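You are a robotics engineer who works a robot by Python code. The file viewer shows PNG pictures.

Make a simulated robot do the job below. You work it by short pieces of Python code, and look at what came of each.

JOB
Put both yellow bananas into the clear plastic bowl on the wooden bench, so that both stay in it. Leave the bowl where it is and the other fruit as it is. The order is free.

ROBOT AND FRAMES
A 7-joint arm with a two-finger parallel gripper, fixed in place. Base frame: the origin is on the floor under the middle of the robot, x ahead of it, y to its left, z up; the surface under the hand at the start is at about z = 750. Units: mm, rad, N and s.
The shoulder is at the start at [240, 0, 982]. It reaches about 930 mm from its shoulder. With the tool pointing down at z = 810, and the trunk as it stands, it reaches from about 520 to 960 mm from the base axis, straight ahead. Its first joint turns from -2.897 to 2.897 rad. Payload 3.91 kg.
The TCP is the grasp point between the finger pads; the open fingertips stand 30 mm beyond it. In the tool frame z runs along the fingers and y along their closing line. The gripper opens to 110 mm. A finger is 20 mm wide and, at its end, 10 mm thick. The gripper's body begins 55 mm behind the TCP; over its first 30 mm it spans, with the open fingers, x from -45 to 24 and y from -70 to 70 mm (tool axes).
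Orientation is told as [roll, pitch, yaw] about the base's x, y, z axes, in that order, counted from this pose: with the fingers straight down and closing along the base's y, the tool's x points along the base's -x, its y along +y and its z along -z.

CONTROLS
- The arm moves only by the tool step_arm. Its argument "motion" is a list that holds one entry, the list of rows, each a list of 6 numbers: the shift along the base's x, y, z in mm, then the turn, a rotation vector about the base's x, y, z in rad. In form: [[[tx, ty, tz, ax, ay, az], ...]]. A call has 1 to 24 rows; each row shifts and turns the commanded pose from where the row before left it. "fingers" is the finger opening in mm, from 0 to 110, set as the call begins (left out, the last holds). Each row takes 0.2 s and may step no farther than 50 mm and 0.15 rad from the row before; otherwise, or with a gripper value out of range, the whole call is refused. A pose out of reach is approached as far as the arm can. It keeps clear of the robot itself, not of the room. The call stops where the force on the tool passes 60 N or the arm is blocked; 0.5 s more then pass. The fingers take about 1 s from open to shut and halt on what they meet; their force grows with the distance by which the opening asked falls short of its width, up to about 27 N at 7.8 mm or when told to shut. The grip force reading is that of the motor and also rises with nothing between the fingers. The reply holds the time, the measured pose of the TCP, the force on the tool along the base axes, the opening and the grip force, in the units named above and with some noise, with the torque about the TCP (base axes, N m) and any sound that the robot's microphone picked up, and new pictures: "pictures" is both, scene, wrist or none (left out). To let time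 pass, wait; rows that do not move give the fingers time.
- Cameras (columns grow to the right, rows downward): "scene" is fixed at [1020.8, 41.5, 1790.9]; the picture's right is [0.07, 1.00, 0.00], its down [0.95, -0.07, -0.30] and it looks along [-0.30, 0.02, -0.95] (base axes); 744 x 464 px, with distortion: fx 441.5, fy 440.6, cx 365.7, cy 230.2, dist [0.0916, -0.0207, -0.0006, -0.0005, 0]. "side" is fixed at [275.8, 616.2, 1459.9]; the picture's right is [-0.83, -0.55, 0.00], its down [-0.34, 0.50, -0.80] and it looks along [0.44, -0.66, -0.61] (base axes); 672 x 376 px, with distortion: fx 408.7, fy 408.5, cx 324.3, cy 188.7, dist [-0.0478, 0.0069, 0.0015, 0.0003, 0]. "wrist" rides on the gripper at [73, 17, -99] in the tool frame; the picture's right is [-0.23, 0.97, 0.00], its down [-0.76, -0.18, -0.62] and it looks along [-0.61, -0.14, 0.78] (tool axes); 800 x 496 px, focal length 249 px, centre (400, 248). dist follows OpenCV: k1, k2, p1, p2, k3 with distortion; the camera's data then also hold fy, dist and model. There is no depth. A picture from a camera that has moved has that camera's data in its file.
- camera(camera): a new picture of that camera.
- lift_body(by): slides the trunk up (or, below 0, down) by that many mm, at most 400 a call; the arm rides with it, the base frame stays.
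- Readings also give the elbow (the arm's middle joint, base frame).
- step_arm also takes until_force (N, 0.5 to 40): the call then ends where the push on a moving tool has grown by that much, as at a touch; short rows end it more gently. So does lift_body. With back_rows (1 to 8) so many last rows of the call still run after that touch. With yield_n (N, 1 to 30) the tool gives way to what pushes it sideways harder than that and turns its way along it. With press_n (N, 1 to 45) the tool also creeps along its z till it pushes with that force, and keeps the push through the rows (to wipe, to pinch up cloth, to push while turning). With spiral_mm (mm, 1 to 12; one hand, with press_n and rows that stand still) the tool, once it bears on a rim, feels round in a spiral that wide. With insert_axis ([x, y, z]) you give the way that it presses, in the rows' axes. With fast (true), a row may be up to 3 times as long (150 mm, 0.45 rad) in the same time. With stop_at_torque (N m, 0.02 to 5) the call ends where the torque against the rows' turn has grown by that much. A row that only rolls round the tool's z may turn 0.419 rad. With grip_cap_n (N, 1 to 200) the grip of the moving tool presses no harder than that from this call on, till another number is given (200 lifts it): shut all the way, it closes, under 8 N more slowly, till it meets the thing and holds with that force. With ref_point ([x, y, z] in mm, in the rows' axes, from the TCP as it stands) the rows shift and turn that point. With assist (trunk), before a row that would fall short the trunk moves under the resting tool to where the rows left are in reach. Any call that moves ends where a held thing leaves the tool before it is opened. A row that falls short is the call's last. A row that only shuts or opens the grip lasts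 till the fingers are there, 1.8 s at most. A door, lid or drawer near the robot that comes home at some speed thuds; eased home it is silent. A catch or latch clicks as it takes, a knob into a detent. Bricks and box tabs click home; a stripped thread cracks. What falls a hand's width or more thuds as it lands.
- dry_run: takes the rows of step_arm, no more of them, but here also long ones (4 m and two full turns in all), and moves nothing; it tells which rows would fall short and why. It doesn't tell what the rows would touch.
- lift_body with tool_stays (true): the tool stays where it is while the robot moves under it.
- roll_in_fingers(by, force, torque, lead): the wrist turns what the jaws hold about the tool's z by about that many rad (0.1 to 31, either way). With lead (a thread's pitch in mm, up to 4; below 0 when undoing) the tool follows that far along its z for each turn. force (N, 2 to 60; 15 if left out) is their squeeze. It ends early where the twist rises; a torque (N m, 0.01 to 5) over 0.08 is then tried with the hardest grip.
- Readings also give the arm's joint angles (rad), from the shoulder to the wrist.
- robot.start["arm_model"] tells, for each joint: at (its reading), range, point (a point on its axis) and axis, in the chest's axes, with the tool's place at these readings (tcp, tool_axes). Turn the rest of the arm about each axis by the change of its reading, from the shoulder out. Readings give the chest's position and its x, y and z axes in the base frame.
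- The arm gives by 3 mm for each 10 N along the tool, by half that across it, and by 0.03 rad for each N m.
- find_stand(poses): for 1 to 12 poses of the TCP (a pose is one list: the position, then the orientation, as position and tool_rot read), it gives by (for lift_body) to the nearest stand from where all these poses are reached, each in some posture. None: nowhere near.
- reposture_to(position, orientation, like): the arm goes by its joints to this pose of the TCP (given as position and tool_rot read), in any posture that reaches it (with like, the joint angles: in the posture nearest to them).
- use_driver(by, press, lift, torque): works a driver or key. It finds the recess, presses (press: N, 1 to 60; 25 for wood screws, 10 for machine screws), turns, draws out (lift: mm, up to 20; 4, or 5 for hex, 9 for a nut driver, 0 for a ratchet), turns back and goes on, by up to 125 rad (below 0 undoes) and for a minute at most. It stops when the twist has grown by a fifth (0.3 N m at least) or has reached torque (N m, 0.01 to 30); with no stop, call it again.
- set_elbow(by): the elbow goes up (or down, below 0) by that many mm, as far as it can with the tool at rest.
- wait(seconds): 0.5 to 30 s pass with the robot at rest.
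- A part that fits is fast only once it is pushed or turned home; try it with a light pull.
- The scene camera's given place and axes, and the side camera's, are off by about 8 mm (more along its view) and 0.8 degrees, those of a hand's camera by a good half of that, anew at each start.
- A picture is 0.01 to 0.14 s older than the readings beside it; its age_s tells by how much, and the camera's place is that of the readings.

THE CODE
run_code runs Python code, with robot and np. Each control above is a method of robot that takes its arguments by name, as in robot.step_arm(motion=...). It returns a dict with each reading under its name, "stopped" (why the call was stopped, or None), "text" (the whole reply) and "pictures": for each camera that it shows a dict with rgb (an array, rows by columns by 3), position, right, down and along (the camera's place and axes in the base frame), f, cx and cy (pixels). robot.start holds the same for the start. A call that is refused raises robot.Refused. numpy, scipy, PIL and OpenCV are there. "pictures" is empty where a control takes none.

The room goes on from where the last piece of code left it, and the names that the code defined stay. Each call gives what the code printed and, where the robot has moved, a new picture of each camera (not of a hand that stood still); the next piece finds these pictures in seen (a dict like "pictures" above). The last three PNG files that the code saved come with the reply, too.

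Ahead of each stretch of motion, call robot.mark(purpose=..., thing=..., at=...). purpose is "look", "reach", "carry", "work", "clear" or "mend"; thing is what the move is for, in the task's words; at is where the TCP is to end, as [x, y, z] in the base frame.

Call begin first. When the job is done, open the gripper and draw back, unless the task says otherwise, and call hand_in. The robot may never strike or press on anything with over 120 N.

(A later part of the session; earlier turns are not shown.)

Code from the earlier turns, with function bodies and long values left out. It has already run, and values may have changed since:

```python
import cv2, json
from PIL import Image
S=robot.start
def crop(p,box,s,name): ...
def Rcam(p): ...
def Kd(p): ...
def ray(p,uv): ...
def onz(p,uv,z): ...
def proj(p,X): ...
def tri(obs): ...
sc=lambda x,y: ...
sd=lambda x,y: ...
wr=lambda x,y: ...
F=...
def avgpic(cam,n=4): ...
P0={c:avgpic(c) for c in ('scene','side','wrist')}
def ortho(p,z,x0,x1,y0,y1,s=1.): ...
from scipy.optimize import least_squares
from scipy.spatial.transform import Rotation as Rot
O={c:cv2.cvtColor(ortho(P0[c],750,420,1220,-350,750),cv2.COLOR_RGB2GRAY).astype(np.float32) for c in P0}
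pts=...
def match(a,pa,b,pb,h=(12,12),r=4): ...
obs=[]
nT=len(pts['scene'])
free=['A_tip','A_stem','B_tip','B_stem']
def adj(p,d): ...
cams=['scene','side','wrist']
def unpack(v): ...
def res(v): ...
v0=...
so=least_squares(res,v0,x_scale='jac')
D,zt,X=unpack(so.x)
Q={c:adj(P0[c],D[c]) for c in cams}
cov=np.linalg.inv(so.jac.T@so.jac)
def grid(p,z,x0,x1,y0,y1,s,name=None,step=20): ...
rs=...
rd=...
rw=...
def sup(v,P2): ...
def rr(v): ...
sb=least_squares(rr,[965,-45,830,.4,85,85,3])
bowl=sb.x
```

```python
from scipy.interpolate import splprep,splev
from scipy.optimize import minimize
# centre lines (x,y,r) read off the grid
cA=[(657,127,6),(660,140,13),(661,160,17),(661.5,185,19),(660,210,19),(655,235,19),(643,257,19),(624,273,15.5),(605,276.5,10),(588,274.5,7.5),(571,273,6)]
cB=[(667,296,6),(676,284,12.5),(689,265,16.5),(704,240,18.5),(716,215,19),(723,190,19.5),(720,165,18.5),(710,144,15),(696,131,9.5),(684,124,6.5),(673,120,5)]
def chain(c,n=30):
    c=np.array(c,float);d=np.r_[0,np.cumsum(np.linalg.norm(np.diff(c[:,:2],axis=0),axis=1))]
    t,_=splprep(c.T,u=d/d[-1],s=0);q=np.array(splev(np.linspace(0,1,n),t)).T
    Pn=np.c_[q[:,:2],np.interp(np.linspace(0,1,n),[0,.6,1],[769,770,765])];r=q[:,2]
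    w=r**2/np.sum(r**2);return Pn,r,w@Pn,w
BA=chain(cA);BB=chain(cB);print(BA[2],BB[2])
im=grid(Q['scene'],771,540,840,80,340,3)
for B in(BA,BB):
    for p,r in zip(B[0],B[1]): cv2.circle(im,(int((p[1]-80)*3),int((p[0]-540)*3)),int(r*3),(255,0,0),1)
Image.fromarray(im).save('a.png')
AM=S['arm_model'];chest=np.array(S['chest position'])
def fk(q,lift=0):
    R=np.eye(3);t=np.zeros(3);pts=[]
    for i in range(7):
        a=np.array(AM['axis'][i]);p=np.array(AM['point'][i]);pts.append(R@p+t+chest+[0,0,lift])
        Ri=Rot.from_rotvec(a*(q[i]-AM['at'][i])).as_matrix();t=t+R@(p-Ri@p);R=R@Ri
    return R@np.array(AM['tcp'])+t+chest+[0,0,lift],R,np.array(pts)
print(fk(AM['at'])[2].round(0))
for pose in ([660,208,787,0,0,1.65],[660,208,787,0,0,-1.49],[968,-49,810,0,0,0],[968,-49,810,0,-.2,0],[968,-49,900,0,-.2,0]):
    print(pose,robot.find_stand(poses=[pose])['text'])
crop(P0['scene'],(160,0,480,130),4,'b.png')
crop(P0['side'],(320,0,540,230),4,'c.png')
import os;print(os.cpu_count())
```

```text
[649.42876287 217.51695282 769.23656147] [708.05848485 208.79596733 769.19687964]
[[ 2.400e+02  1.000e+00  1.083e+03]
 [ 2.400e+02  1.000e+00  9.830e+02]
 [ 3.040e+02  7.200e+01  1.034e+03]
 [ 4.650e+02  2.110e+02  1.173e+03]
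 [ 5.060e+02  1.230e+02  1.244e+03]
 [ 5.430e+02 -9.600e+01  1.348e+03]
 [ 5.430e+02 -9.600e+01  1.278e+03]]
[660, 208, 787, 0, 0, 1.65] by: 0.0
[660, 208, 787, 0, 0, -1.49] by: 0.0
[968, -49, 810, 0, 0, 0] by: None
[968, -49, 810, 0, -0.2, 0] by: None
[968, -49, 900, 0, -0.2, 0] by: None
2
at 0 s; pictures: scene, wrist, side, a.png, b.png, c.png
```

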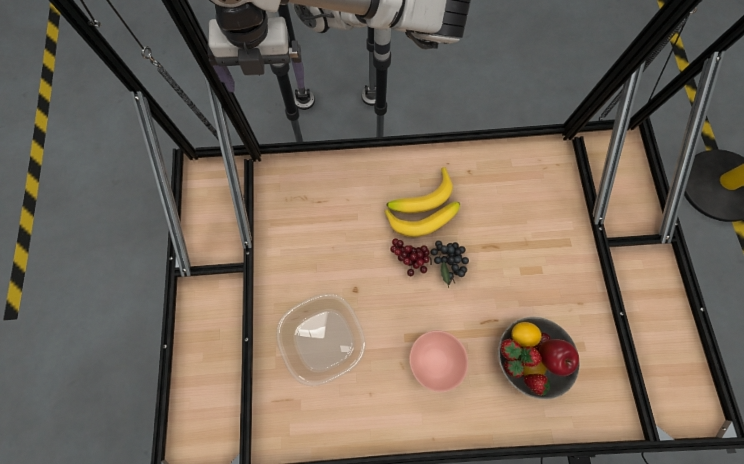

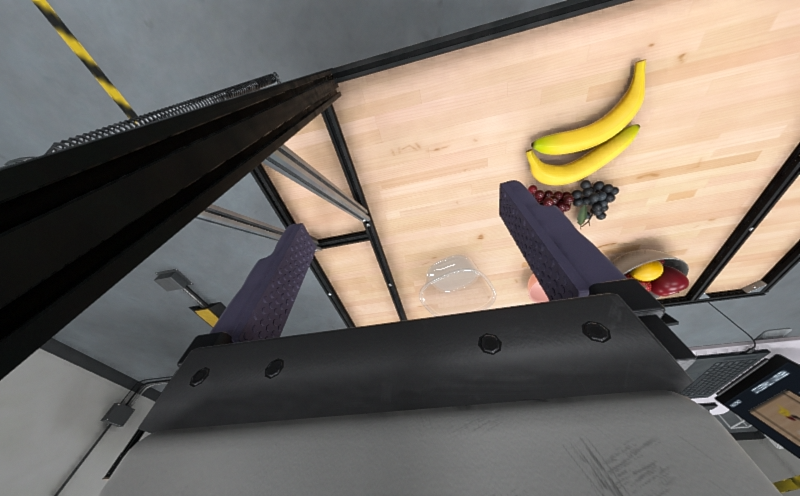

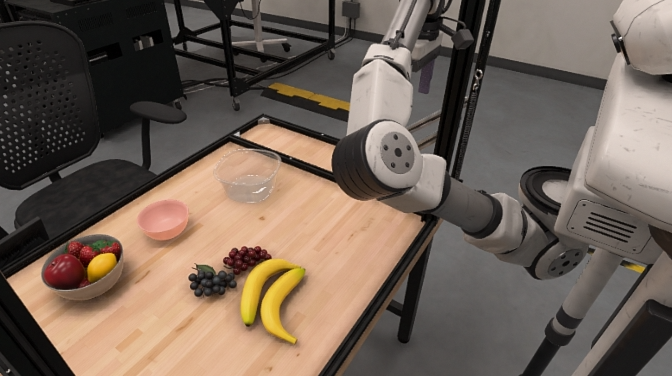

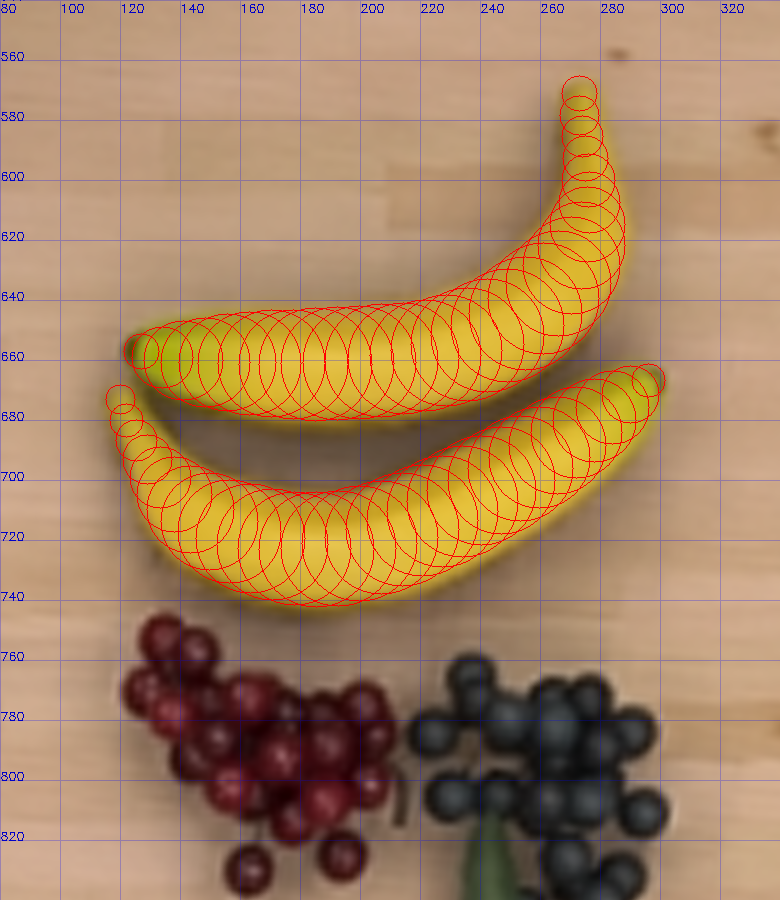

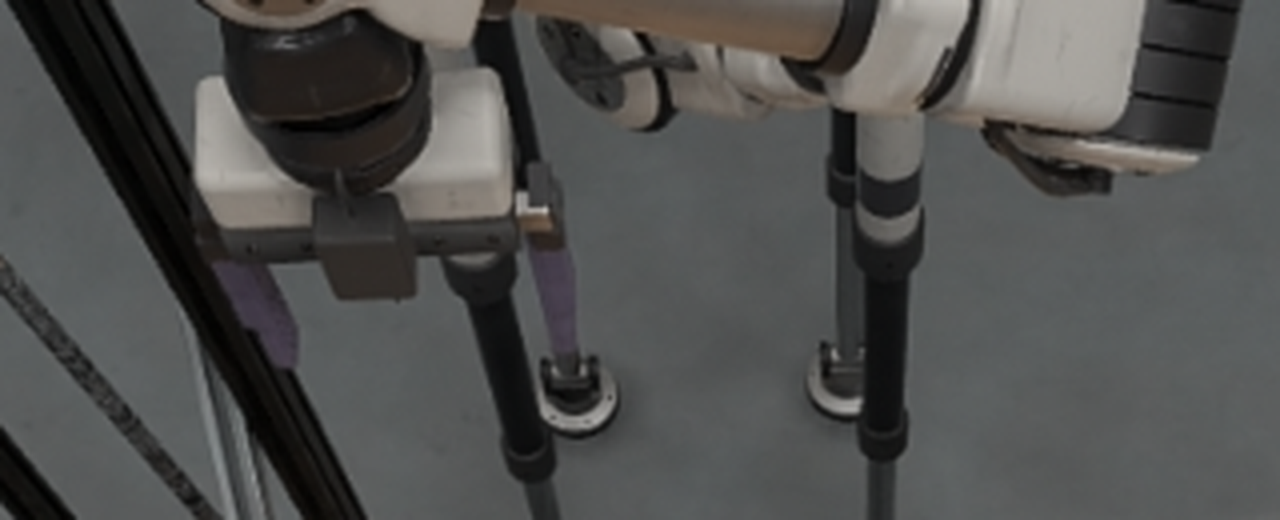

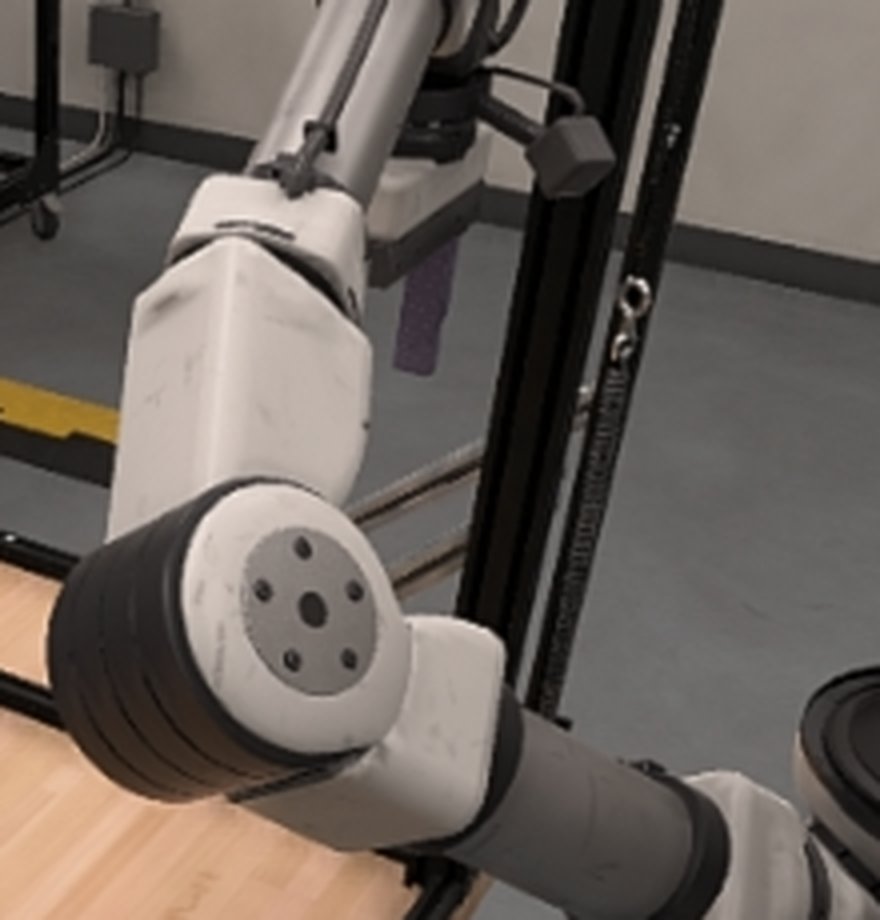

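```python
from scipy.spatial.transform import Slerp
def E(r): return Rot.from_euler('xyz',r)
def rows_between(poses):
    return [list(np.r_[np.array(b[0],float)-a[0],(b[1]*a[1].inv()).as_rotvec()]) for a,b in zip(poses[:-1],poses[1:])]
cur=(np.array(S['position']),E(S['tool_rot']))
for p in(-.25,-.3,-.4,-.5): print(p,robot.find_stand(poses=[[968,-49,815,0,p,0]])['text'],robot.find_stand(poses=[[950,-49,900,0,p,0]])['text'])
for yaw in(1.65,-1.49):
  for y2 in (0,):
    W=[cur,([660,208,880],E([0,0,yaw])),([660,208,787],E([0,0,yaw])),([660,208,900],E([0,0,yaw])),([940,-49,920],E([0,-.3,y2])),([965,-49,810],E([0,-.3,y2]))]
    r=robot.dry_run(motion=[rows_between(W)]);print(yaw,r)
```

```text
-0.25 by: 0.0 by: 100.0
-0.3 by: 0.0 by: 100.0
-0.4 by: 0.0 by: 100.0
-0.5 by: 0.0 by: 100.0
1.65 {'stopped': None, 'text': 'every row is in reach', 'every row is in reach': '', 'pictures': {}}
-1.49 {'stopped': None, 'text': 'every row is in reach', 'every row is in reach': '', 'pictures': {}}
at 0 s; pictures: scene, wrist, side
```

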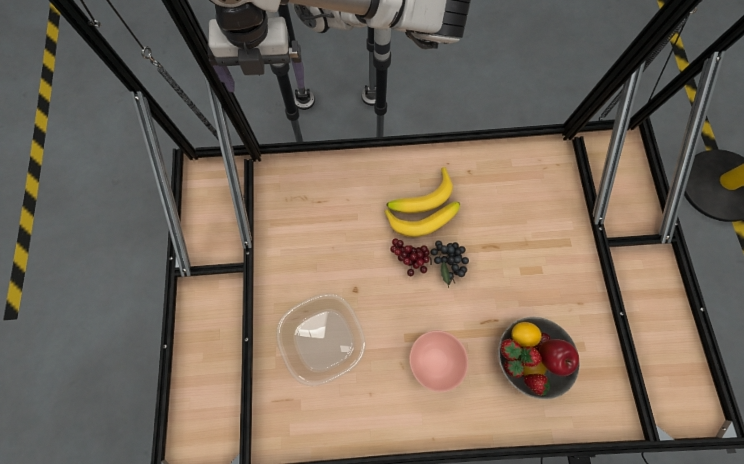

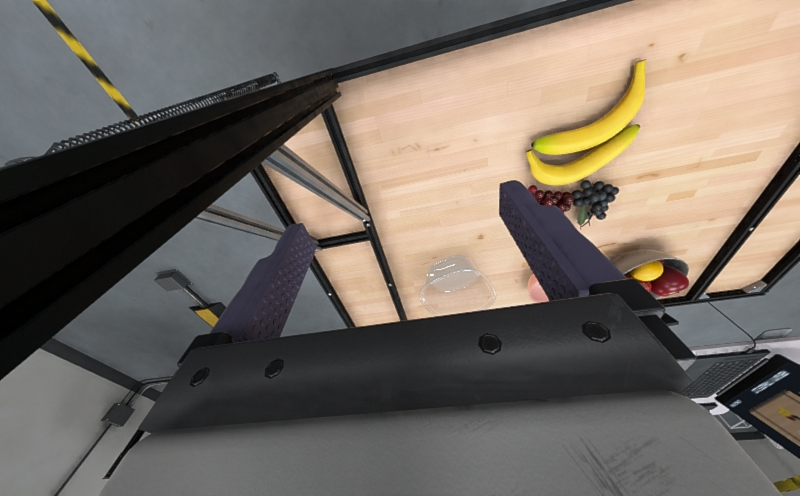

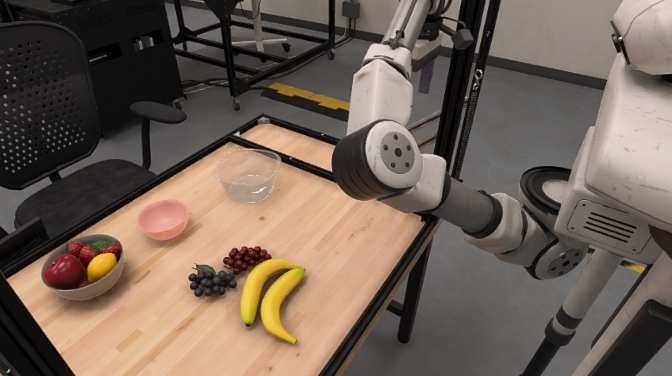

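```python
import time
ZT=753.
bc=np.array([bowl[0],bowl[1],ZT]);bth=bowl[3];bn=2.82
prof=np.array([(0,3),(58,3),(64,9),(79,81),(87,81)],float)
def bowl_d(Pw,grad=False,wall_only=False):
    d=Pw-bc;c,s=np.cos(bth),np.sin(bth);u=d[...,0]*c+d[...,1]*s;w=-d[...,0]*s+d[...,1]*c
    rho=(np.abs(u)**bn+np.abs(w)**bn+1e-9)**(1/bn);q=np.stack([rho,d[...,2]],-1)
    pr=prof[1:] if wall_only else prof
    a=pr[:-1];ab=pr[1:]-a
    t=np.clip(((q[...,None,:]-a)*ab).sum(-1)/(ab*ab).sum(-1),0,1);v=q[...,None,:]-a-t[...,None]*ab
    ds=np.linalg.norm(v,axis=-1);i=ds.argmin(-1);dm=ds.min(-1)
    sg=np.where((rho<87)&(q[...,1]<np.interp(rho,prof[:,0],prof[:,1])),-1,1)
    if not grad:
        return np.where((rho>=87)&(q[...,1]<81),-1,sg)*dm
    v=np.take_along_axis(v,i[...,None,None],-2)[...,0,:]/(dm[...,None]+1e-9)*sg[...,None]
    gu=np.sign(u)*(np.abs(u)/rho)**(bn-1);gw=np.sign(w)*(np.abs(w)/rho)**(bn-1)
    n=np.stack([v[...,0]*(gu*c-gw*s),v[...,0]*(gu*s+gw*c),v[...,1]],-1)
    return dm*sg,n/(np.linalg.norm(n,axis=-1,keepdims=True)+1e-9)
def hand_pts(op):  # in base axes at zero orientation, from the TCP
    L=[]
    for sgn in(-1,1):
        for z in np.linspace(-30,55,8):
            for x in(-10,10):
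                for y in(op/2,op/2+10+(z+30)*.14): L.append((x,sgn*y,z))
    nf=len(L)
    for y in np.linspace(-68,68,9):
        for x in(-24,0,26): L.append((x,y,55))
    for y in(-22,0,22): L.append((45,y,55))
    for dx in(-25,0,20):
        for dy in(-25,25): L.append((-78+dx,17+dy,80))
    return np.array(L,float),nf
def grasp(p,yaw,al):   # p: banana axis point; al: pre-tilt about the closing line
    R=E([0,al,yaw]);up=R.apply([0,0,1]);low=30*np.cos(al)+10*abs(np.sin(al))
    k=(ZT+3+low-p[2])/up[2];return np.array(p)+k*up,R
def plan(B,G,x0,other=None,cl=2.,reach=682):
    loc=G[1].inv().apply(B[0]-G[0]);H,nf=hand_pts(52)
    def st(v): R=E(v[3:]/100);return R,R.apply(loc)+v[:3]
    def con(v):
        R,Pw=st(v);Hw=R.apply(H)+v[:3];wc=v[:3]+R.apply([0,0,205])
        c=[bowl_d(Pw)-B[1]-cl,bowl_d(Hw[:nf])-4,bowl_d(Hw[nf:])-8,[reach-np.linalg.norm(wc-[240,0,983])]]
        if other is not None:
            c+=[(np.linalg.norm(Pw[:,None]-other[0],axis=-1)-other[1]).min(1)-B[1]-1,(np.linalg.norm(Hw[:,None]-other[0],axis=-1)-other[1]).min(1)-3]
        return np.concatenate(c)
    o=minimize(lambda v:B[3]@st(v)[1][:,2]-ZT,np.r_[x0[:3],np.array(x0[3:])*100],constraints={'type':'ineq','fun':con},method='SLSQP',options={'maxiter':150,'ftol':1e-3})
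    return np.r_[o.x[:3],o.x[3:]/100],o.fun,con(o.x).min(),st(o.x)[1]
def settle(B,Pws,other=None,mu=.5,T=1.,dt=2e-4):
    Pws=np.array(Pws);r=B[1];w=B[3];c=np.einsum('j,bjk->bk',w,Pws);L=Pws-c[:,None];nb=len(c)
    I0=np.einsum('j,bj->b',w,(L*L).sum(-1)+.4*r*r)[:,None,None]*np.eye(3)-np.einsum('j,bjk,bjl->bkl',w,L,L);Ii=np.linalg.inv(I0)
    R=np.tile(np.eye(3),(nb,1,1));v=np.zeros((nb,3));om=np.zeros((nb,3))
    for it in range(int(T/dt)):
        A=L@R.transpose(0,2,1);Pw=A+c[:,None];d,n=bowl_d(Pw,True);cs=[(r-d,n)]
        if other is not None:
            dv=Pw[:,:,None]-other[0];dd=np.linalg.norm(dv,axis=-1);j=(dd-other[1]).argmin(-1)
            dj=np.take_along_axis(dd,j[...,None],2)[...,0];cs.append((r-dj+other[1][j],(Pw-other[0][j])/dj[...,None]))
        Fs=np.tile([0,0,-9810.],(nb,1));Tq=np.zeros((nb,3))
        for pen,n in cs:
            arm=A-n*r[:,None];vc=v[:,None]+np.cross(om[:,None],arm);vn=(vc*n).sum(-1)
            fn=np.maximum(0,(pen>0)*(3e4*pen-150*vn));vt=vc-vn[...,None]*n
            f=fn[...,None]*(n-mu*vt/np.sqrt((vt*vt).sum(-1,keepdims=True)+16))
            Fs+=f.sum(1);Tq+=np.cross(arm,f).sum(1)
        v+=dt*(Fs-2*v);om+=dt*((R@Ii@R.transpose(0,2,1)@Tq[...,None])[...,0]-6*om);c=c+dt*v;R=Rot.from_rotvec(om*dt).as_matrix()@R
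    return L@R.transpose(0,2,1)+c[:,None]
def draw(items,s=1.3):
    im=np.full((int(400*s),int(260*s),3),255,np.uint8);t=np.linspace(0,2*np.pi,80)
    top=lambda p:(int((p[1]-bc[1]+130)*s),int((p[0]-bc[0]+130)*s));side=lambda p:(int((p[0]-bc[0]+130)*s),int((395-(p[2]-ZT))*s))
    for rho,h in prof[2:]:
        u=rho*np.sign(np.cos(t))*np.abs(np.cos(t))**(2/bn);w=rho*np.sign(np.sin(t))*np.abs(np.sin(t))**(2/bn)
        W=E([0,0,bth]).apply(np.c_[u,w,u*0+h])+bc
        for f in(top,side): cv2.polylines(im,[np.array([f(p) for p in W])],True,(0,0,0))
    for Pw,r,col in items:
        for p,ri in zip(Pw,r):
            for f in(top,side): cv2.circle(im,f(p),int(ri*s),col,1)
    return im
t0=time.time();out=[]
for yaw in(1.66,-1.48):
    for al in(0,.25):
        G=grasp([660,210,770],yaw,al)
        for y0 in(-.8,0.):
            v,h,cm,Pw=plan(BA,G,[968,-49,850,0,-.5+al,y0]);out.append((yaw,al,v,h,Pw));print(yaw,al,y0,v.round(2),round(h,1),round(cm,1))
print(time.time()-t0)
fin=settle(BA,[o[4] for o in out]);print([(BA[3]@f-bc).round(0) for f in fin],time.time()-t0)
H,nf=hand_pts(52)
ims=[draw([(o[4],BA[1],(220,180,0)),(f,BA[1],(0,150,0)),(E(o[2][3:]).apply(H)+o[2][:3],np.ones(len(H))*1.5,(0,0,255))]) for o,f in zip(out,fin)]
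Image.fromarray(np.vstack([np.hstack(ims[:4]),np.hstack(ims[4:])])).save('a.png')
```

```text
1.66 0 -0.8 [ 9.7589e+02 -5.8940e+01  8.2333e+02  1.6000e-01 -6.5000e-01 -6.3000e-01] 63.4 -40.2
1.66 0 0.0 [ 9.9370e+02 -6.2590e+01  8.4034e+02 -5.0000e-02 -6.8000e-01 -1.5000e-01] 79.3 2.7
1.66 0.25 -0.8 [ 9.6339e+02 -7.5370e+01  8.1674e+02  3.6000e-01 -2.2000e-01 -4.4000e-01] 53.7 -0.0
1.66 0.25 0.0 [ 9.6404e+02 -7.4510e+01  8.1663e+02  3.7000e-01 -2.2000e-01 -4.3000e-01] 53.8 -0.0
-1.48 0 -0.8 [ 9.9653e+02 -4.3850e+01  8.3183e+02  1.6000e-01 -5.5000e-01 -1.1200e+00] 58.9 -0.0
-1.48 0 0.0 [ 9.8325e+02 -3.4520e+01  8.5026e+02 -5.8000e-01 -4.1000e-01  3.6000e-01] 86.0 0.3
-1.48 0.25 -0.8 [ 9.9481e+02 -3.9830e+01  8.4018e+02  2.0000e-01 -3.6000e-01 -9.4000e-01] 63.3 -0.0
-1.48 0.25 0.0 [ 9.6922e+02 -1.3920e+01  8.3039e+02 -4.0000e-02 -4.0000e-01  2.4000e-01] 55.4 -0.0
0.592944860458374
[array([ 16., -13.,  45.]), array([ 40., -15.,  68.]), array([ 13., -19.,  46.]), array([ 13., -18.,  46.]), array([34.,  5., 49.]), array([20., -4., 61.]), array([34., 11., 49.]), array([ 2., 30., 50.])] 1.8360271453857422
at 0 s; pictures: a.png
```

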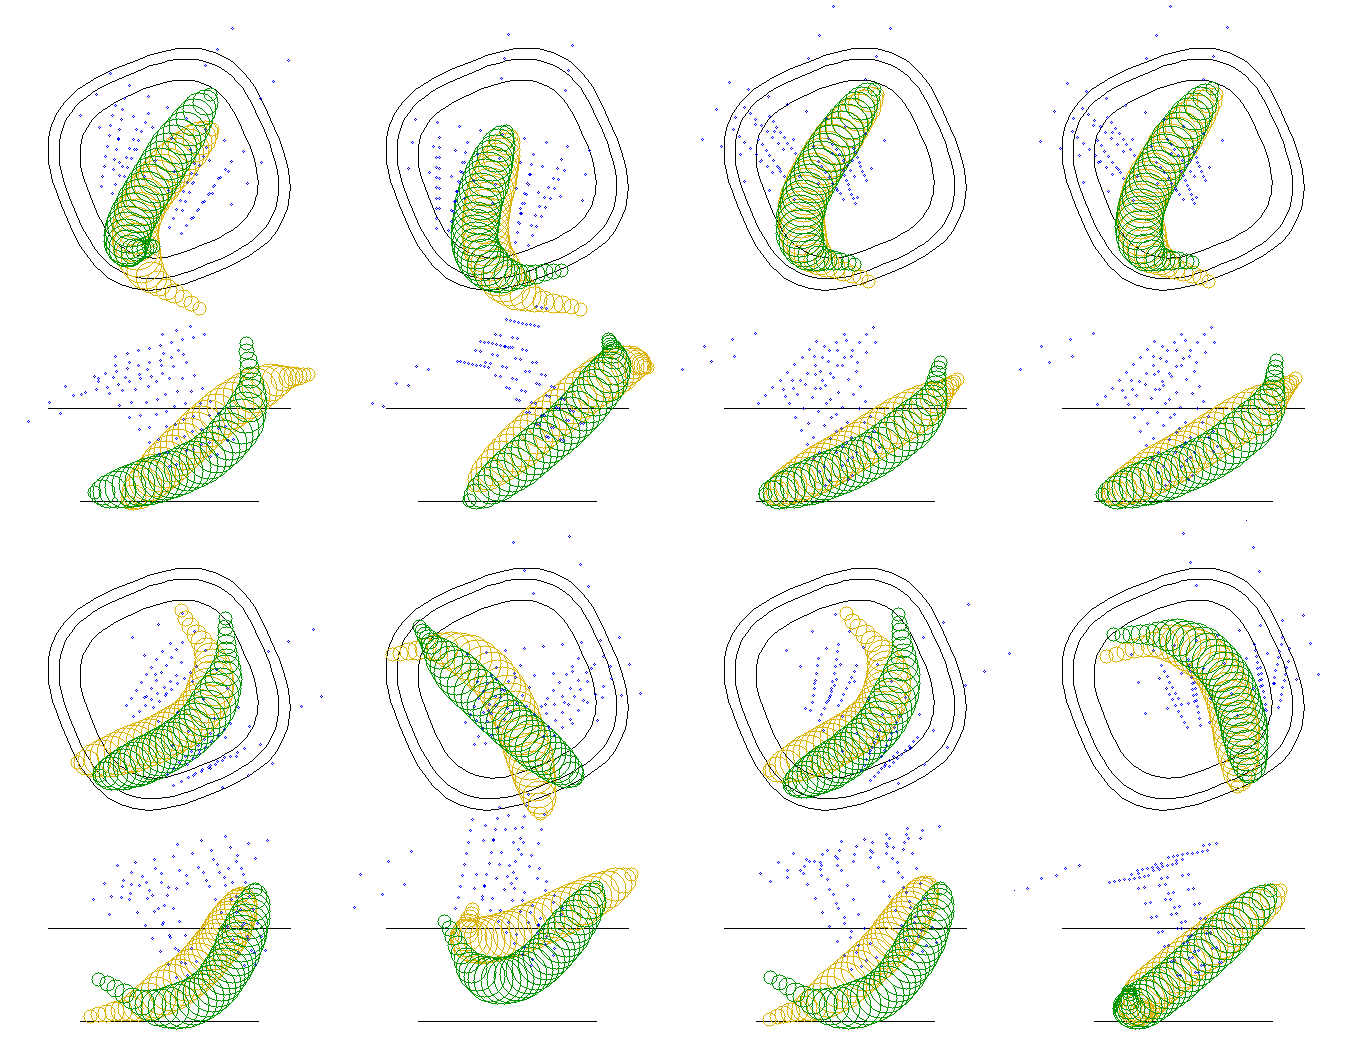

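```python
np.set_printoptions(suppress=True,linewidth=160)
def multi(B,G,al,other=None,ys=(-2.4,-1.6,-1.,-.5,0,.5,1.,1.6,2.4,3.1),cl=2.):
    L=[]
    for y0 in ys:
        for sg in(-1,1):
          for ro in(-.2,.2):
            v,h,cm,Pw=plan(B,G,[968,-49,850,ro,sg*.5+al,y0],other,cl)
            if cm>-.5 and np.linalg.norm(v[:2]-bc[:2])<60 and h>10 and not any(np.abs(Pw-l[2]).max()<12 for l in L): L.append((h,v,Pw))
    return sorted(L,key=lambda l:l[0])
for al in(.15,.25,.35,.45):
    G=grasp([660,210,770],1.66,al);L=multi(BA,G,al,ys=(-.8,-.4,0.4,1.2))
    for l in L[:3]: print('A',al,round(l[0],1),l[1].round(2))
GA=grasp([660,210,770],1.66,.25);vA,h,cm,PA=plan(BA,GA,[964,-75,820,.36,-.22,-.44]);PAf=settle(BA,[PA])[0]
out=[]
for yaw in(1.85,1.85-np.pi):
    for al in(-.2,.1,.3):
        G=grasp([719.5,205,770],yaw,al);L=multi(BB,G,al,(PAf,BA[1]))
        for l in L[:2]: print('B',round(yaw,2),al,round(l[0],1),l[1].round(2));out.append(l)
fin=settle(BB,[o[2] for o in out],(PAf,BA[1]));print([(BB[3]@f-bc).round(0) for f in fin])
ims=[draw([(PAf,BA[1],(200,200,200)),(o[2],BB[1],(220,180,0)),(f,BB[1],(0,150,0)),(E(o[1][3:]).apply(H)+o[1][:3],np.ones(len(H))*1.5,(0,0,255))],1.) for o,f in zip(out,fin)]
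while len(ims)<12: ims.append(ims[0]*0)
Image.fromarray(np.vstack([np.hstack(ims[:6]),np.hstack(ims[6:])])).save('a.png')
```

```text
A 0.15 54.1 [962.49 -73.02 816.32   0.34  -0.32  -0.48]
A 0.15 57.7 [996.91 -43.75 829.43  -0.1    0.76   2.01]
A 0.15 60.8 [979.33 -56.54 825.99  -0.02  -0.42   0.71]
A 0.25 53.7 [963.39 -75.4  816.74   0.36  -0.22  -0.44]
A 0.25 53.8 [942.12 -45.22 816.61   0.37  -0.22  -2.  ]
A 0.25 59.1 [995.13 -39.7  831.31  -0.24   0.78   1.82]
A 0.35 53.6 [963.98 -76.12 817.02   0.39  -0.13  -0.45]
A 0.35 61.7 [990.54 -34.27 833.77  -0.37   0.81   2.03]
A 0.35 62.1 [994.51 -40.5  834.14  -0.38   0.82   1.6 ]
A 0.45 55.2 [962.02 -76.03 818.51   0.42  -0.07  -0.56]
A 0.45 62.0 [991.41 -50.23 831.05  -0.32   1.06   1.67]
A 0.45 64.9 [969.93 -45.28 833.89  -0.18  -0.19   0.98]
B 1.85 -0.2 68.7 [933.84 -42.75 833.57   0.11  -0.59  -1.63]
B 1.85 -0.2 70.3 [966.66 -13.86 838.33   0.44   0.57  -1.3 ]
B 1.85 0.1 68.1 [931.35 -38.23 832.63   0.19  -0.36  -1.94]
B 1.85 0.1 68.2 [932.71 -43.45 834.01   0.13  -0.31  -1.77]
B 1.85 0.3 66.3 [930.4  -34.89 832.91   0.16  -0.22  -2.01]
B 1.85 0.3 72.9 [980.37 -15.75 833.54   0.86   1.02  -1.11]
B -1.29 -0.2 67.3 [930.59 -35.42 832.6   -0.19   0.3    1.15]
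B -1.29 -0.2 67.7 [931.98 -43.35 834.76  -0.11   0.22   1.35]
B -1.29 0.1 68.7 [934.21 -44.6  833.85  -0.1    0.49   1.52]
B -1.29 0.1 72.1 [948.65 -49.41 846.63   0.57  -0.5   -2.26]
B -1.29 0.3 68.6 [933.44 -41.79 833.33  -0.08   0.69   1.58]
B -1.29 0.3 68.7 [933.31 -44.34 834.3    0.04   0.7    1.76]
[array([-21.,  -4.,  62.]), array([ 1., 31., 59.]), array([-29.,   1.,  61.]), array([-24.,  -2.,  61.]), array([-34.,  15.,  54.]), array([14., 36., 62.]), array([-30.,   6.,  58.]), array([-25.,  -1.,  60.]), array([-21.,  -4.,  61.]), array([-22.,  -4.,  70.]), array([-20.,  -6.,  62.]), array([-18.,  -7.,  64.])]
at 0 s; pictures: a.png
```

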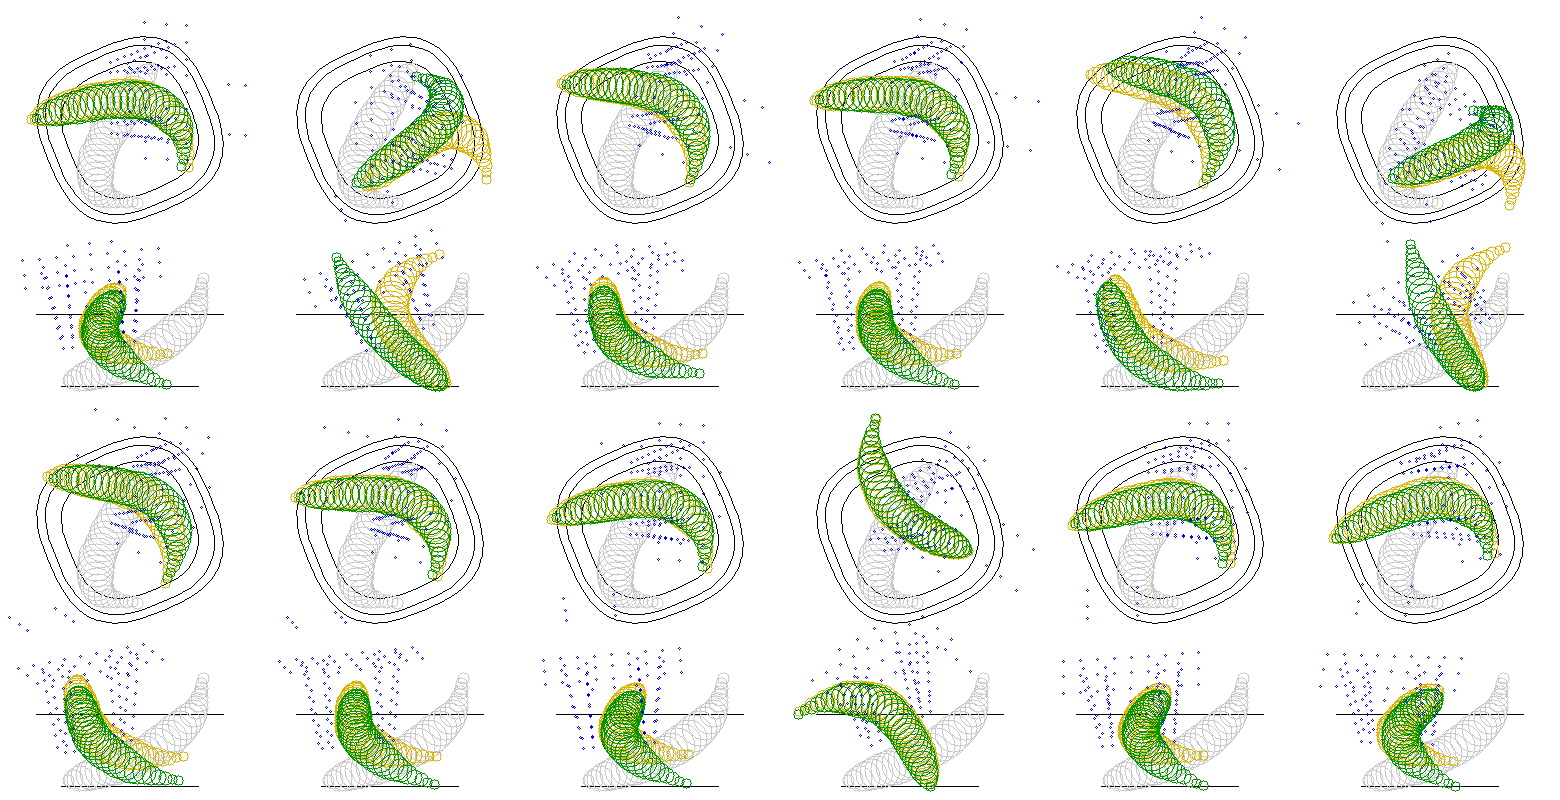

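```python
last=S
def pose(r=None):
    r=r or last;return np.array(r['position'],float),E(r['tool_rot'])
def bez(C,t):
    C=[np.array(c,float) for c in C]
    while len(C)>1: C=[a*(1-t)+b*t for a,b in zip(C[:-1],C[1:])]
    return C[0]
def curve(C,R0,R1,n,r0=0.,r1=1.):
    ts=np.linspace(0,1,300);Pn=np.array([bez(C,t) for t in ts]);d=np.r_[0,np.cumsum(np.linalg.norm(np.diff(Pn,axis=0),axis=1))];d/=d[-1]
    k=np.arange(n)+.5;w=np.minimum(1,np.minimum(k,n-k)/min(3,n/2));s=np.r_[0,np.cumsum(w)]/w.sum()
    sl=Slerp([0,1],Rot.concatenate([R0,R1]))
    return [(np.array([np.interp(si,d,Pn[:,j]) for j in range(3)]),sl(float(np.clip((si-r0)/(r1-r0),0,1)))) for si in s]
def chk(W):
    R=np.array(rows_between(W));print('rows',len(R),np.linalg.norm(R[:,:3],axis=1).max().round(1),np.linalg.norm(R[:,3:],axis=1).max().round(3))
    t=robot.dry_run(motion=[R.tolist()])['text'];print(t);return 'every row is in reach' in t
def go(W,**k):
    global last
    last=robot.step_arm(motion=[np.array(rows_between(W)).tolist()],**k);print(last['text']);return last
GA=grasp([658,207,770],1.66,.25);up=GA[1].apply([0,0,1]);pre=GA[0]+60*up
p0,R0=pose()
W=curve([p0,p0+[70,130,-30],pre+130*up,pre],R0,GA[1],17,.03,.93)
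print(GA[0],pre)
if chk(W):
    robot.mark(purpose='reach',thing='the near yellow banana',at=GA[0].round().tolist())
    go(W,fingers=50)
```

```text
[657.60098126 211.46124912 787.54141224] [656.27857617 226.24646584 845.67615755]
rows 17 34.9 0.133
every row is in reach
t: 3.9
position: [657.2, 224.6, 845.1]
tool_rot: [-0.006, 0.245, 1.656]
wrist_force: [0.3, 0.3, -0.5]
torque: [-0.03, 0.03, 0.0]
grip_width: 50.2
grasp_force: 0.1
joint angles: [-1.497, 1.634, 1.461, 1.813, -1.881, -1.56, -1.991]
elbow: [304.5, 355.5, 1010.4]
joints allow a turn about the tool's z of: [5.061, -1.047]
trunk travel left (down, up): [-497.0, 185.0]
chest position: [139.8, 0.9, 983.2]
chest axes: [[1.0, 0.0, 0.0], [0.0, 1.0, 0.0], [0.0, 0.0, 1.0]]
at 4 s; pictures: scene, wrist, side
```

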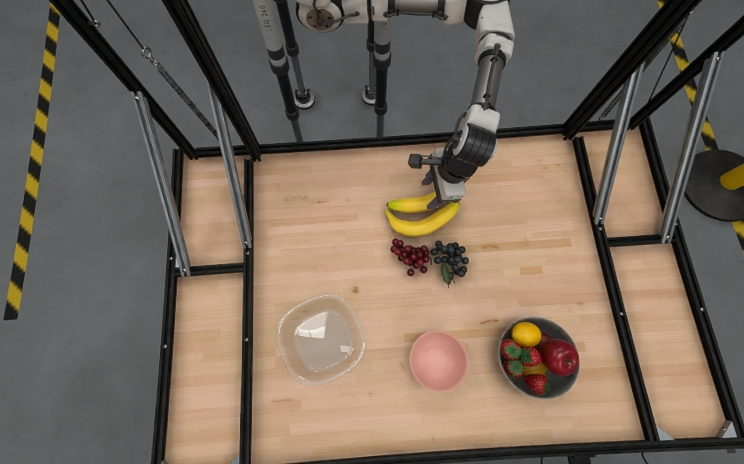

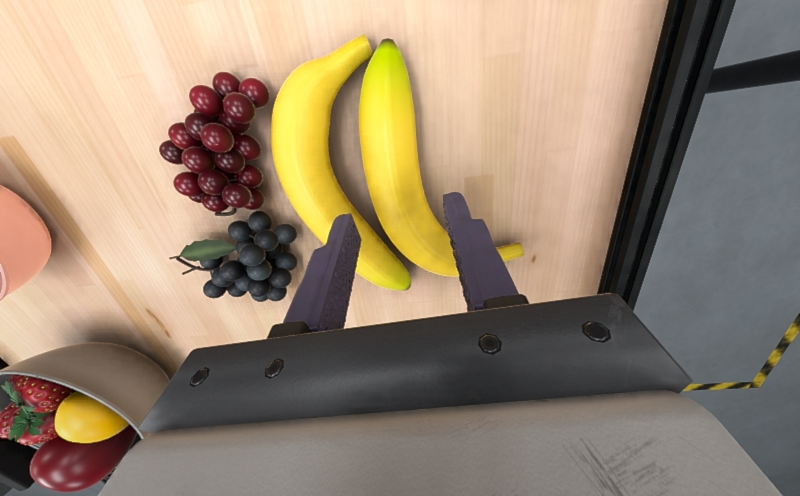

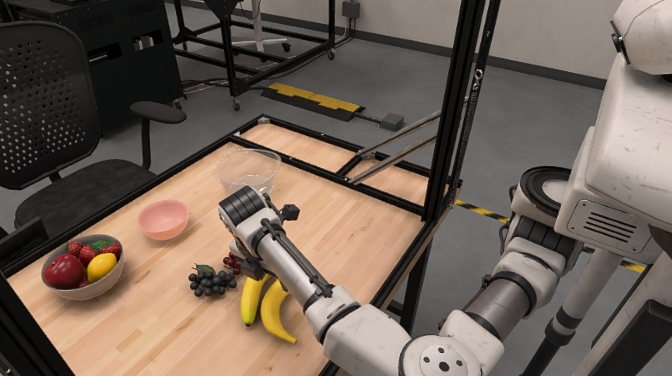

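```python
P1=avgpic('wrist',3)
Q1=adj(P1,D['wrist'])
im=grid(Q1,771,540,840,80,340,3)
for B in(BA,BB):
    for p,r in list(zip(B[0],B[1])): cv2.circle(im,(int((p[1]-80)*3),int((p[0]-540)*3)),int(r*3),(255,0,0),1)
Image.fromarray(np.hstack([im,grid(Q1,753,520,820,80,400,3)])).save('a.png')
def over(p,q,box,s,Pts,name):
    im=np.array(Image.fromarray(p['rgb']).crop(box).resize(((box[2]-box[0])*s,(box[3]-box[1])*s),Image.LANCZOS))
    for u in proj(q,Pts): cv2.circle(im,(int((u[0]+.5-box[0])*s),int((u[1]+.5-box[1])*s)),2,(255,0,0),-1)
    Image.fromarray(im).save(name)
tips=lambda op:np.array([(x,sg*(op/2+t),-30) for sg in(-1,1) for x,t in((-10,0),(10,0),(-10,10))])
p,R=pose();over(P1,Q1,(300,20,560,310),4,R.apply(tips(50.2))+p,'b.png')
p,R=pose(S);over(P0['wrist'],Q['wrist'],(240,160,580,300),4,R.apply(tips(110))+p,'c.png')
```

```text
at 4 s; pictures: a.png, b.png, c.png
```

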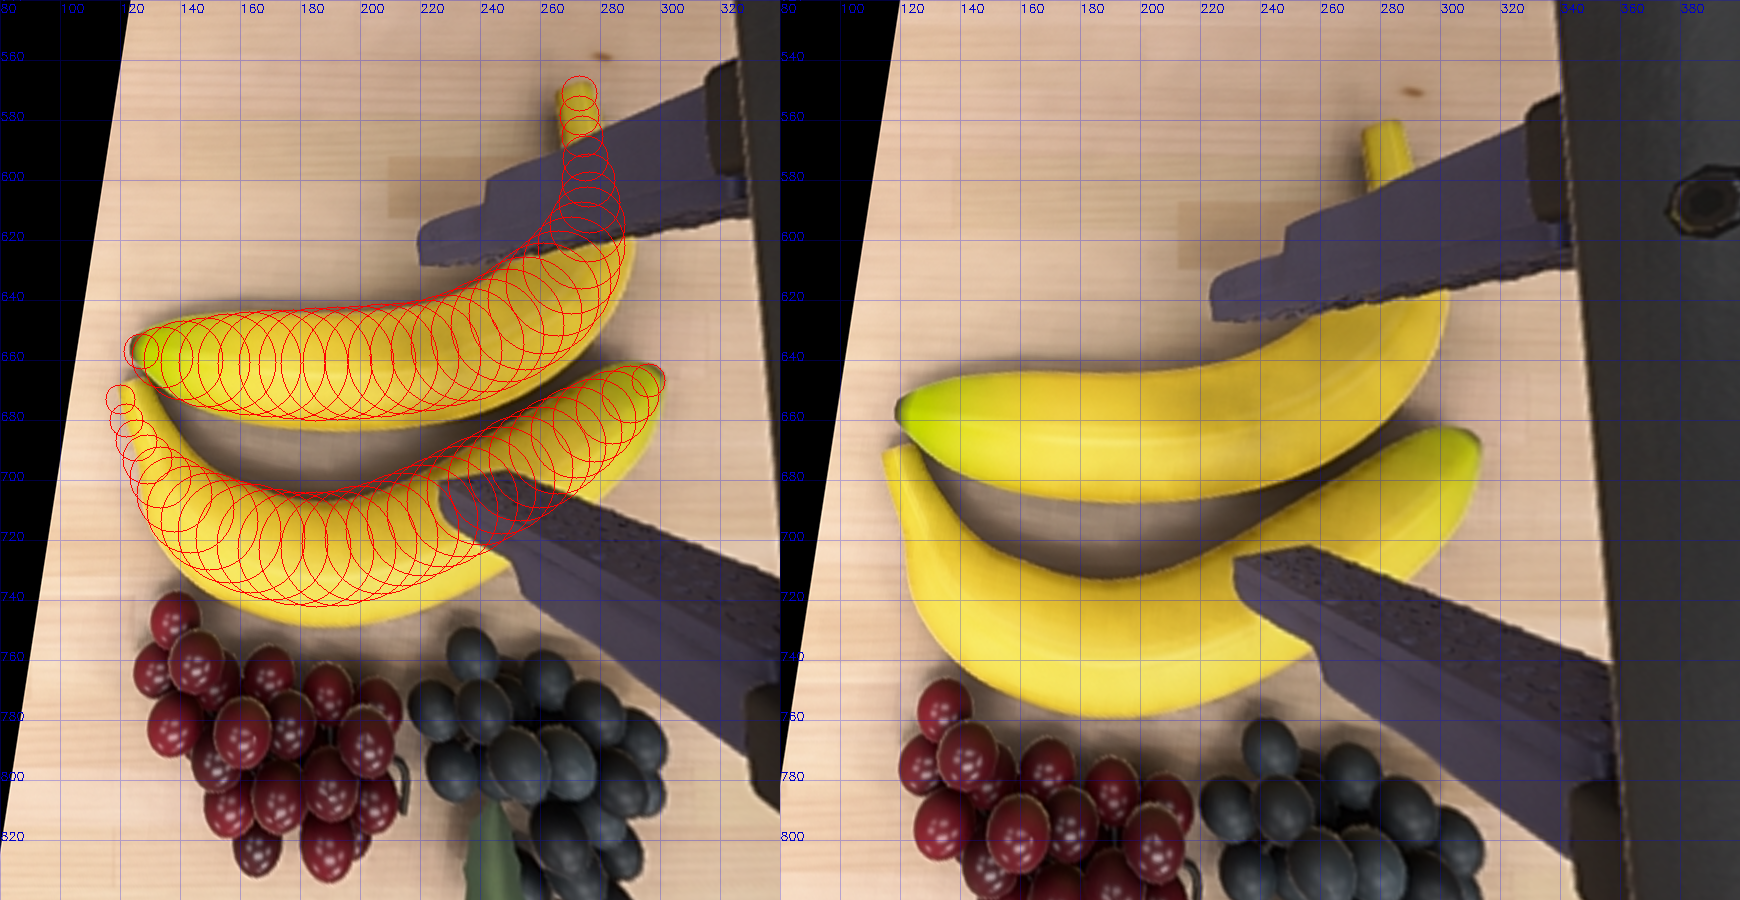

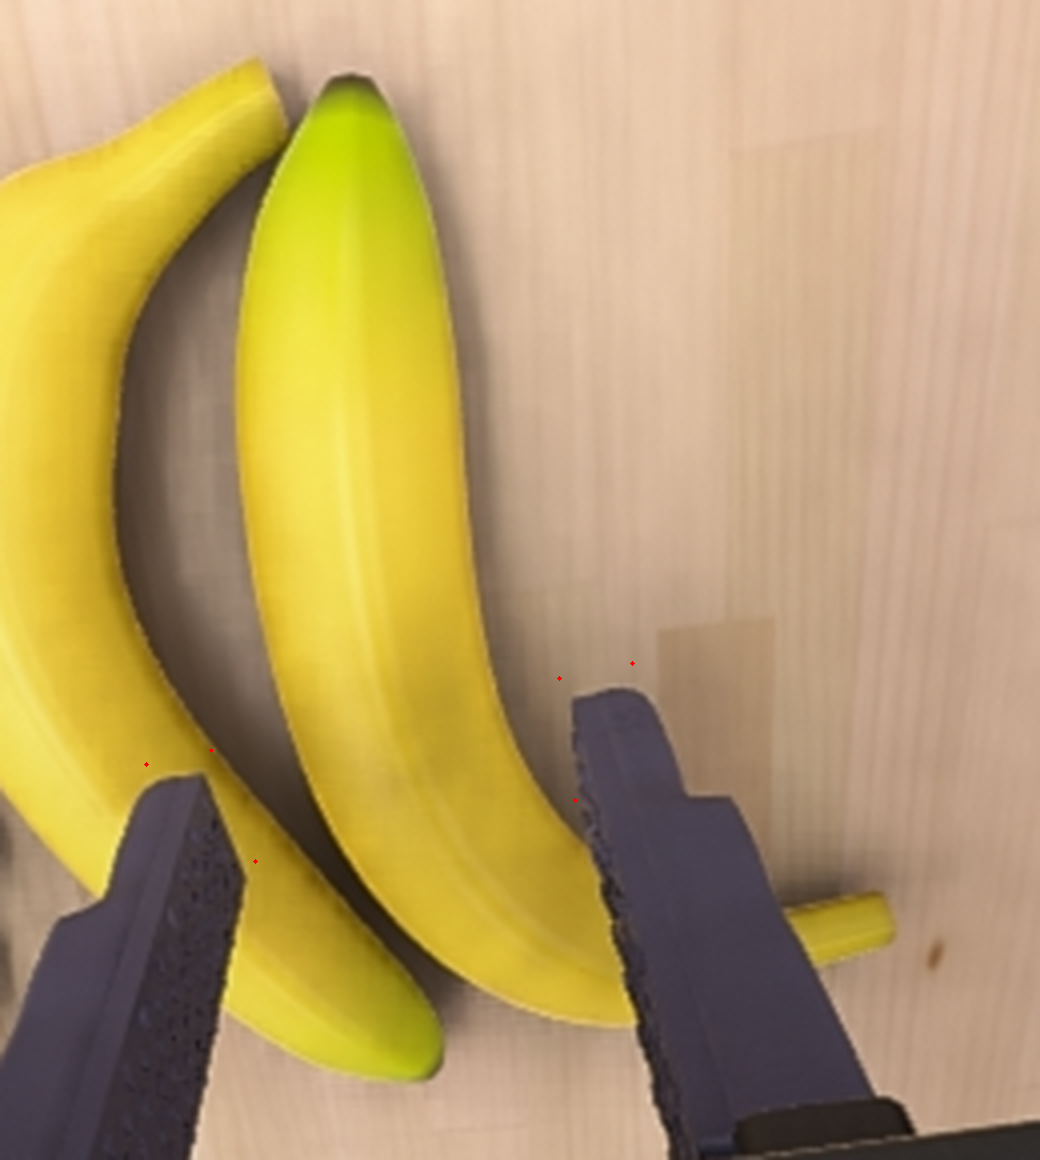

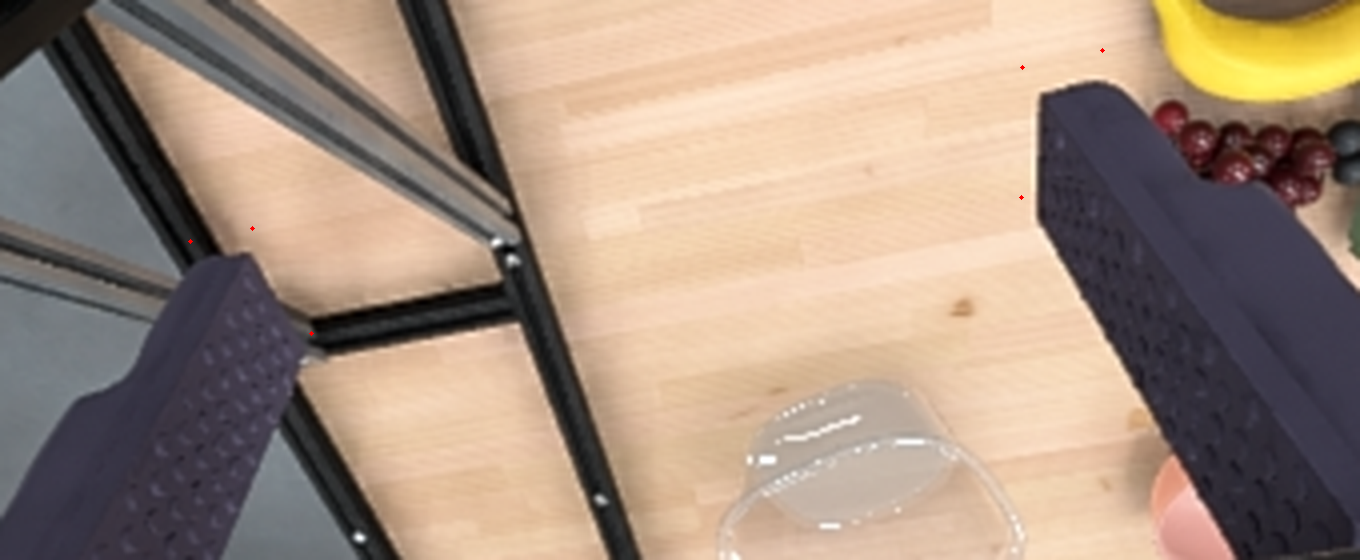

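```python
PV=dict(P0);PV['w1']=P1
b1=lambda x,y:np.array((300+x/4-.5,20+y/4-.5));b0=lambda x,y:np.array((240+x/4-.5,160+y/4-.5))
obs2=list(obs)+[('w1',0,b1(936,955)),('w1',nT+0,b1(348,78)),('w1',nT+1,b1(892,915)),('w1',nT+2,b1(437,1068)),('w1',nT+3,b1(273,92))]
# more bench marks: plank corners
Oq={c:cv2.cvtColor(ortho(q,753,420,1220,-350,750),cv2.COLOR_RGB2LAB)[...,0].astype(np.float32) for c,q in dict(Q,w1=Q1).items()}
extra=[]
for (x,y,h) in[(587,213,(14,14)),(778,362,(32,14))]:
    pa=(y+350,x-420);l=[]
    for c,q in dict(Q,w1=Q1).items():
        m,s=match(Oq['wrist'],pa,Oq[c],pa,h,6);print(c,np.round(np.array(m)-pa,1),round(float(s),2),end=' | ')
        if s>.85:l.append((c,proj(q,[420+m[1],-350+m[0],753])[0]))
    print();extra.append(((x,y),l))
ft=[('w1',last,50.2,[(-10,-1,b1(203,773)),(10,-1,b1(246,880)),(-10,1,b1(572,698))]),('wrist',S,110,[(-10,-1,b0(249,253)),(10,-1,b0(305,350)),(-10,1,b0(1040,94)),(10,1,b0(1038,218))])]
def res2(v):
    D,z,X=unpack(v);r=[];e=v[len(v0):]
    Qq={c:adj(PV[c],D['wrist' if c=='w1' else c]) for c in PV}
    for c,i,uv in obs2: r+=list((proj(Qq[c],X[i])[0]-uv)/(0.35 if i<nT else (2 if c=='w1' else .7)))
    for j,(_,l) in enumerate(extra):
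        for c,uv in l: r+=list((proj(Qq[c],np.r_[e[3+2*j:5+2*j],z])[0]-uv)/.6)
    for c,rd_,op,l in ft:
        p,R=pose(rd_)
        for x,sg,uv in l: r+=list((proj(Qq[c],R.apply([x*(1+e[2]/10),sg*(op/2+e[0]),-30+e[1]])+p)[0]-uv)/.7)
    r+=[e[0]/1,e[1]/1,e[2]/1]
    for c in cams:
        k=.55 if c=='wrist' else 1
        r+=list(D[c][:3]/(np.array([4,4,7])*k))+list(D[c][3:]/(0.008*k))
    r.append((z-750)/4);return np.array(r)
so2=least_squares(res2,np.r_[so.x,0,0,0,np.ravel([e[0] for e in extra])],x_scale='jac');D2,zt2,X2=unpack(so2.x)
print(so2.cost,zt2,so2.x[len(v0):].round(1));print({c:D2[c].round(3) for c in D2});print((np.array(X2)-np.array(unpack(so.x)[2])).round(1))
Qn={c:adj(PV[c],D2['wrist' if c=='w1' else c]) for c in PV}
Image.fromarray(np.hstack([grid(Qn['scene'],768,560,780,100,320,4,step=10),grid(Qn['w1'],768,560,780,100,320,4,step=10)])).save('a.png')
p,R=pose()
for uv in (b1(572,698),b1(645,697),b1(688,796),b1(733,798),b1(875,1100)):
    o,v=ray(Qn['w1'],uv);o=R.inv().apply(o-p);v=R.inv().apply(v);print((o+v*(-10-o[0])/v[0]).round(1))
```

```text
scene [-0.3  0.4] 0.89 | side [-0.1 -0.1] 0.96 | wrist [0. 0.] 1.0 | w1 [ 0.4 -0.2] 0.85 | 
scene [ 0.2 -0.1] 0.99 | side [-0.3 -0.2] 1.0 | wrist [0.2 0.1] 1.0 | w1 [-2.1  6.3] 0.3 | 
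17.890195129724773 749.6832565370153 [  1.3   0.9  -0.3 586.7 211.8 778.  360.8]
{'scene': array([-0.038,  3.587, -4.902,  0.015, -0.001, -0.001]), 'side': array([ 0.621, -2.264,  3.374, -0.002, -0.004, -0.002]), 'wrist': array([ 0.369, -5.633,  1.903,  0.007,  0.002,  0.005])}
[[-0.1 -1.3 -3.3]
 [-0.2 -1.3 -3.3]
 [ 0.4 -1.4 -3.3]
 [-0.1 -1.5 -3.3]
 [-0.1 -1.3 -3.3]
 [ 0.1 -1.1 -3.3]
 [ 0.2 -1.1 -3.3]
 [ 0.3 -1.1 -3.3]
 [ 0.4 -1.3 -3.3]
 [ 0.3 -1.3 -3.3]
 [-0.1 -1.6 -3.3]
 [-0.  -1.8 -2.4]
 [-0.4 -1.4 -3. ]
 [-0.3 -1.2 -3.2]
 [ 0.1 -0.8 -3.5]]
[-10.   26.4 -29.2]
[-10.   35.5 -25.4]
[-10.   35.8  -1. ]
[-10.   40.2   1. ]
[-10.   40.1  44.2]
at 4 s; pictures: a.png
```

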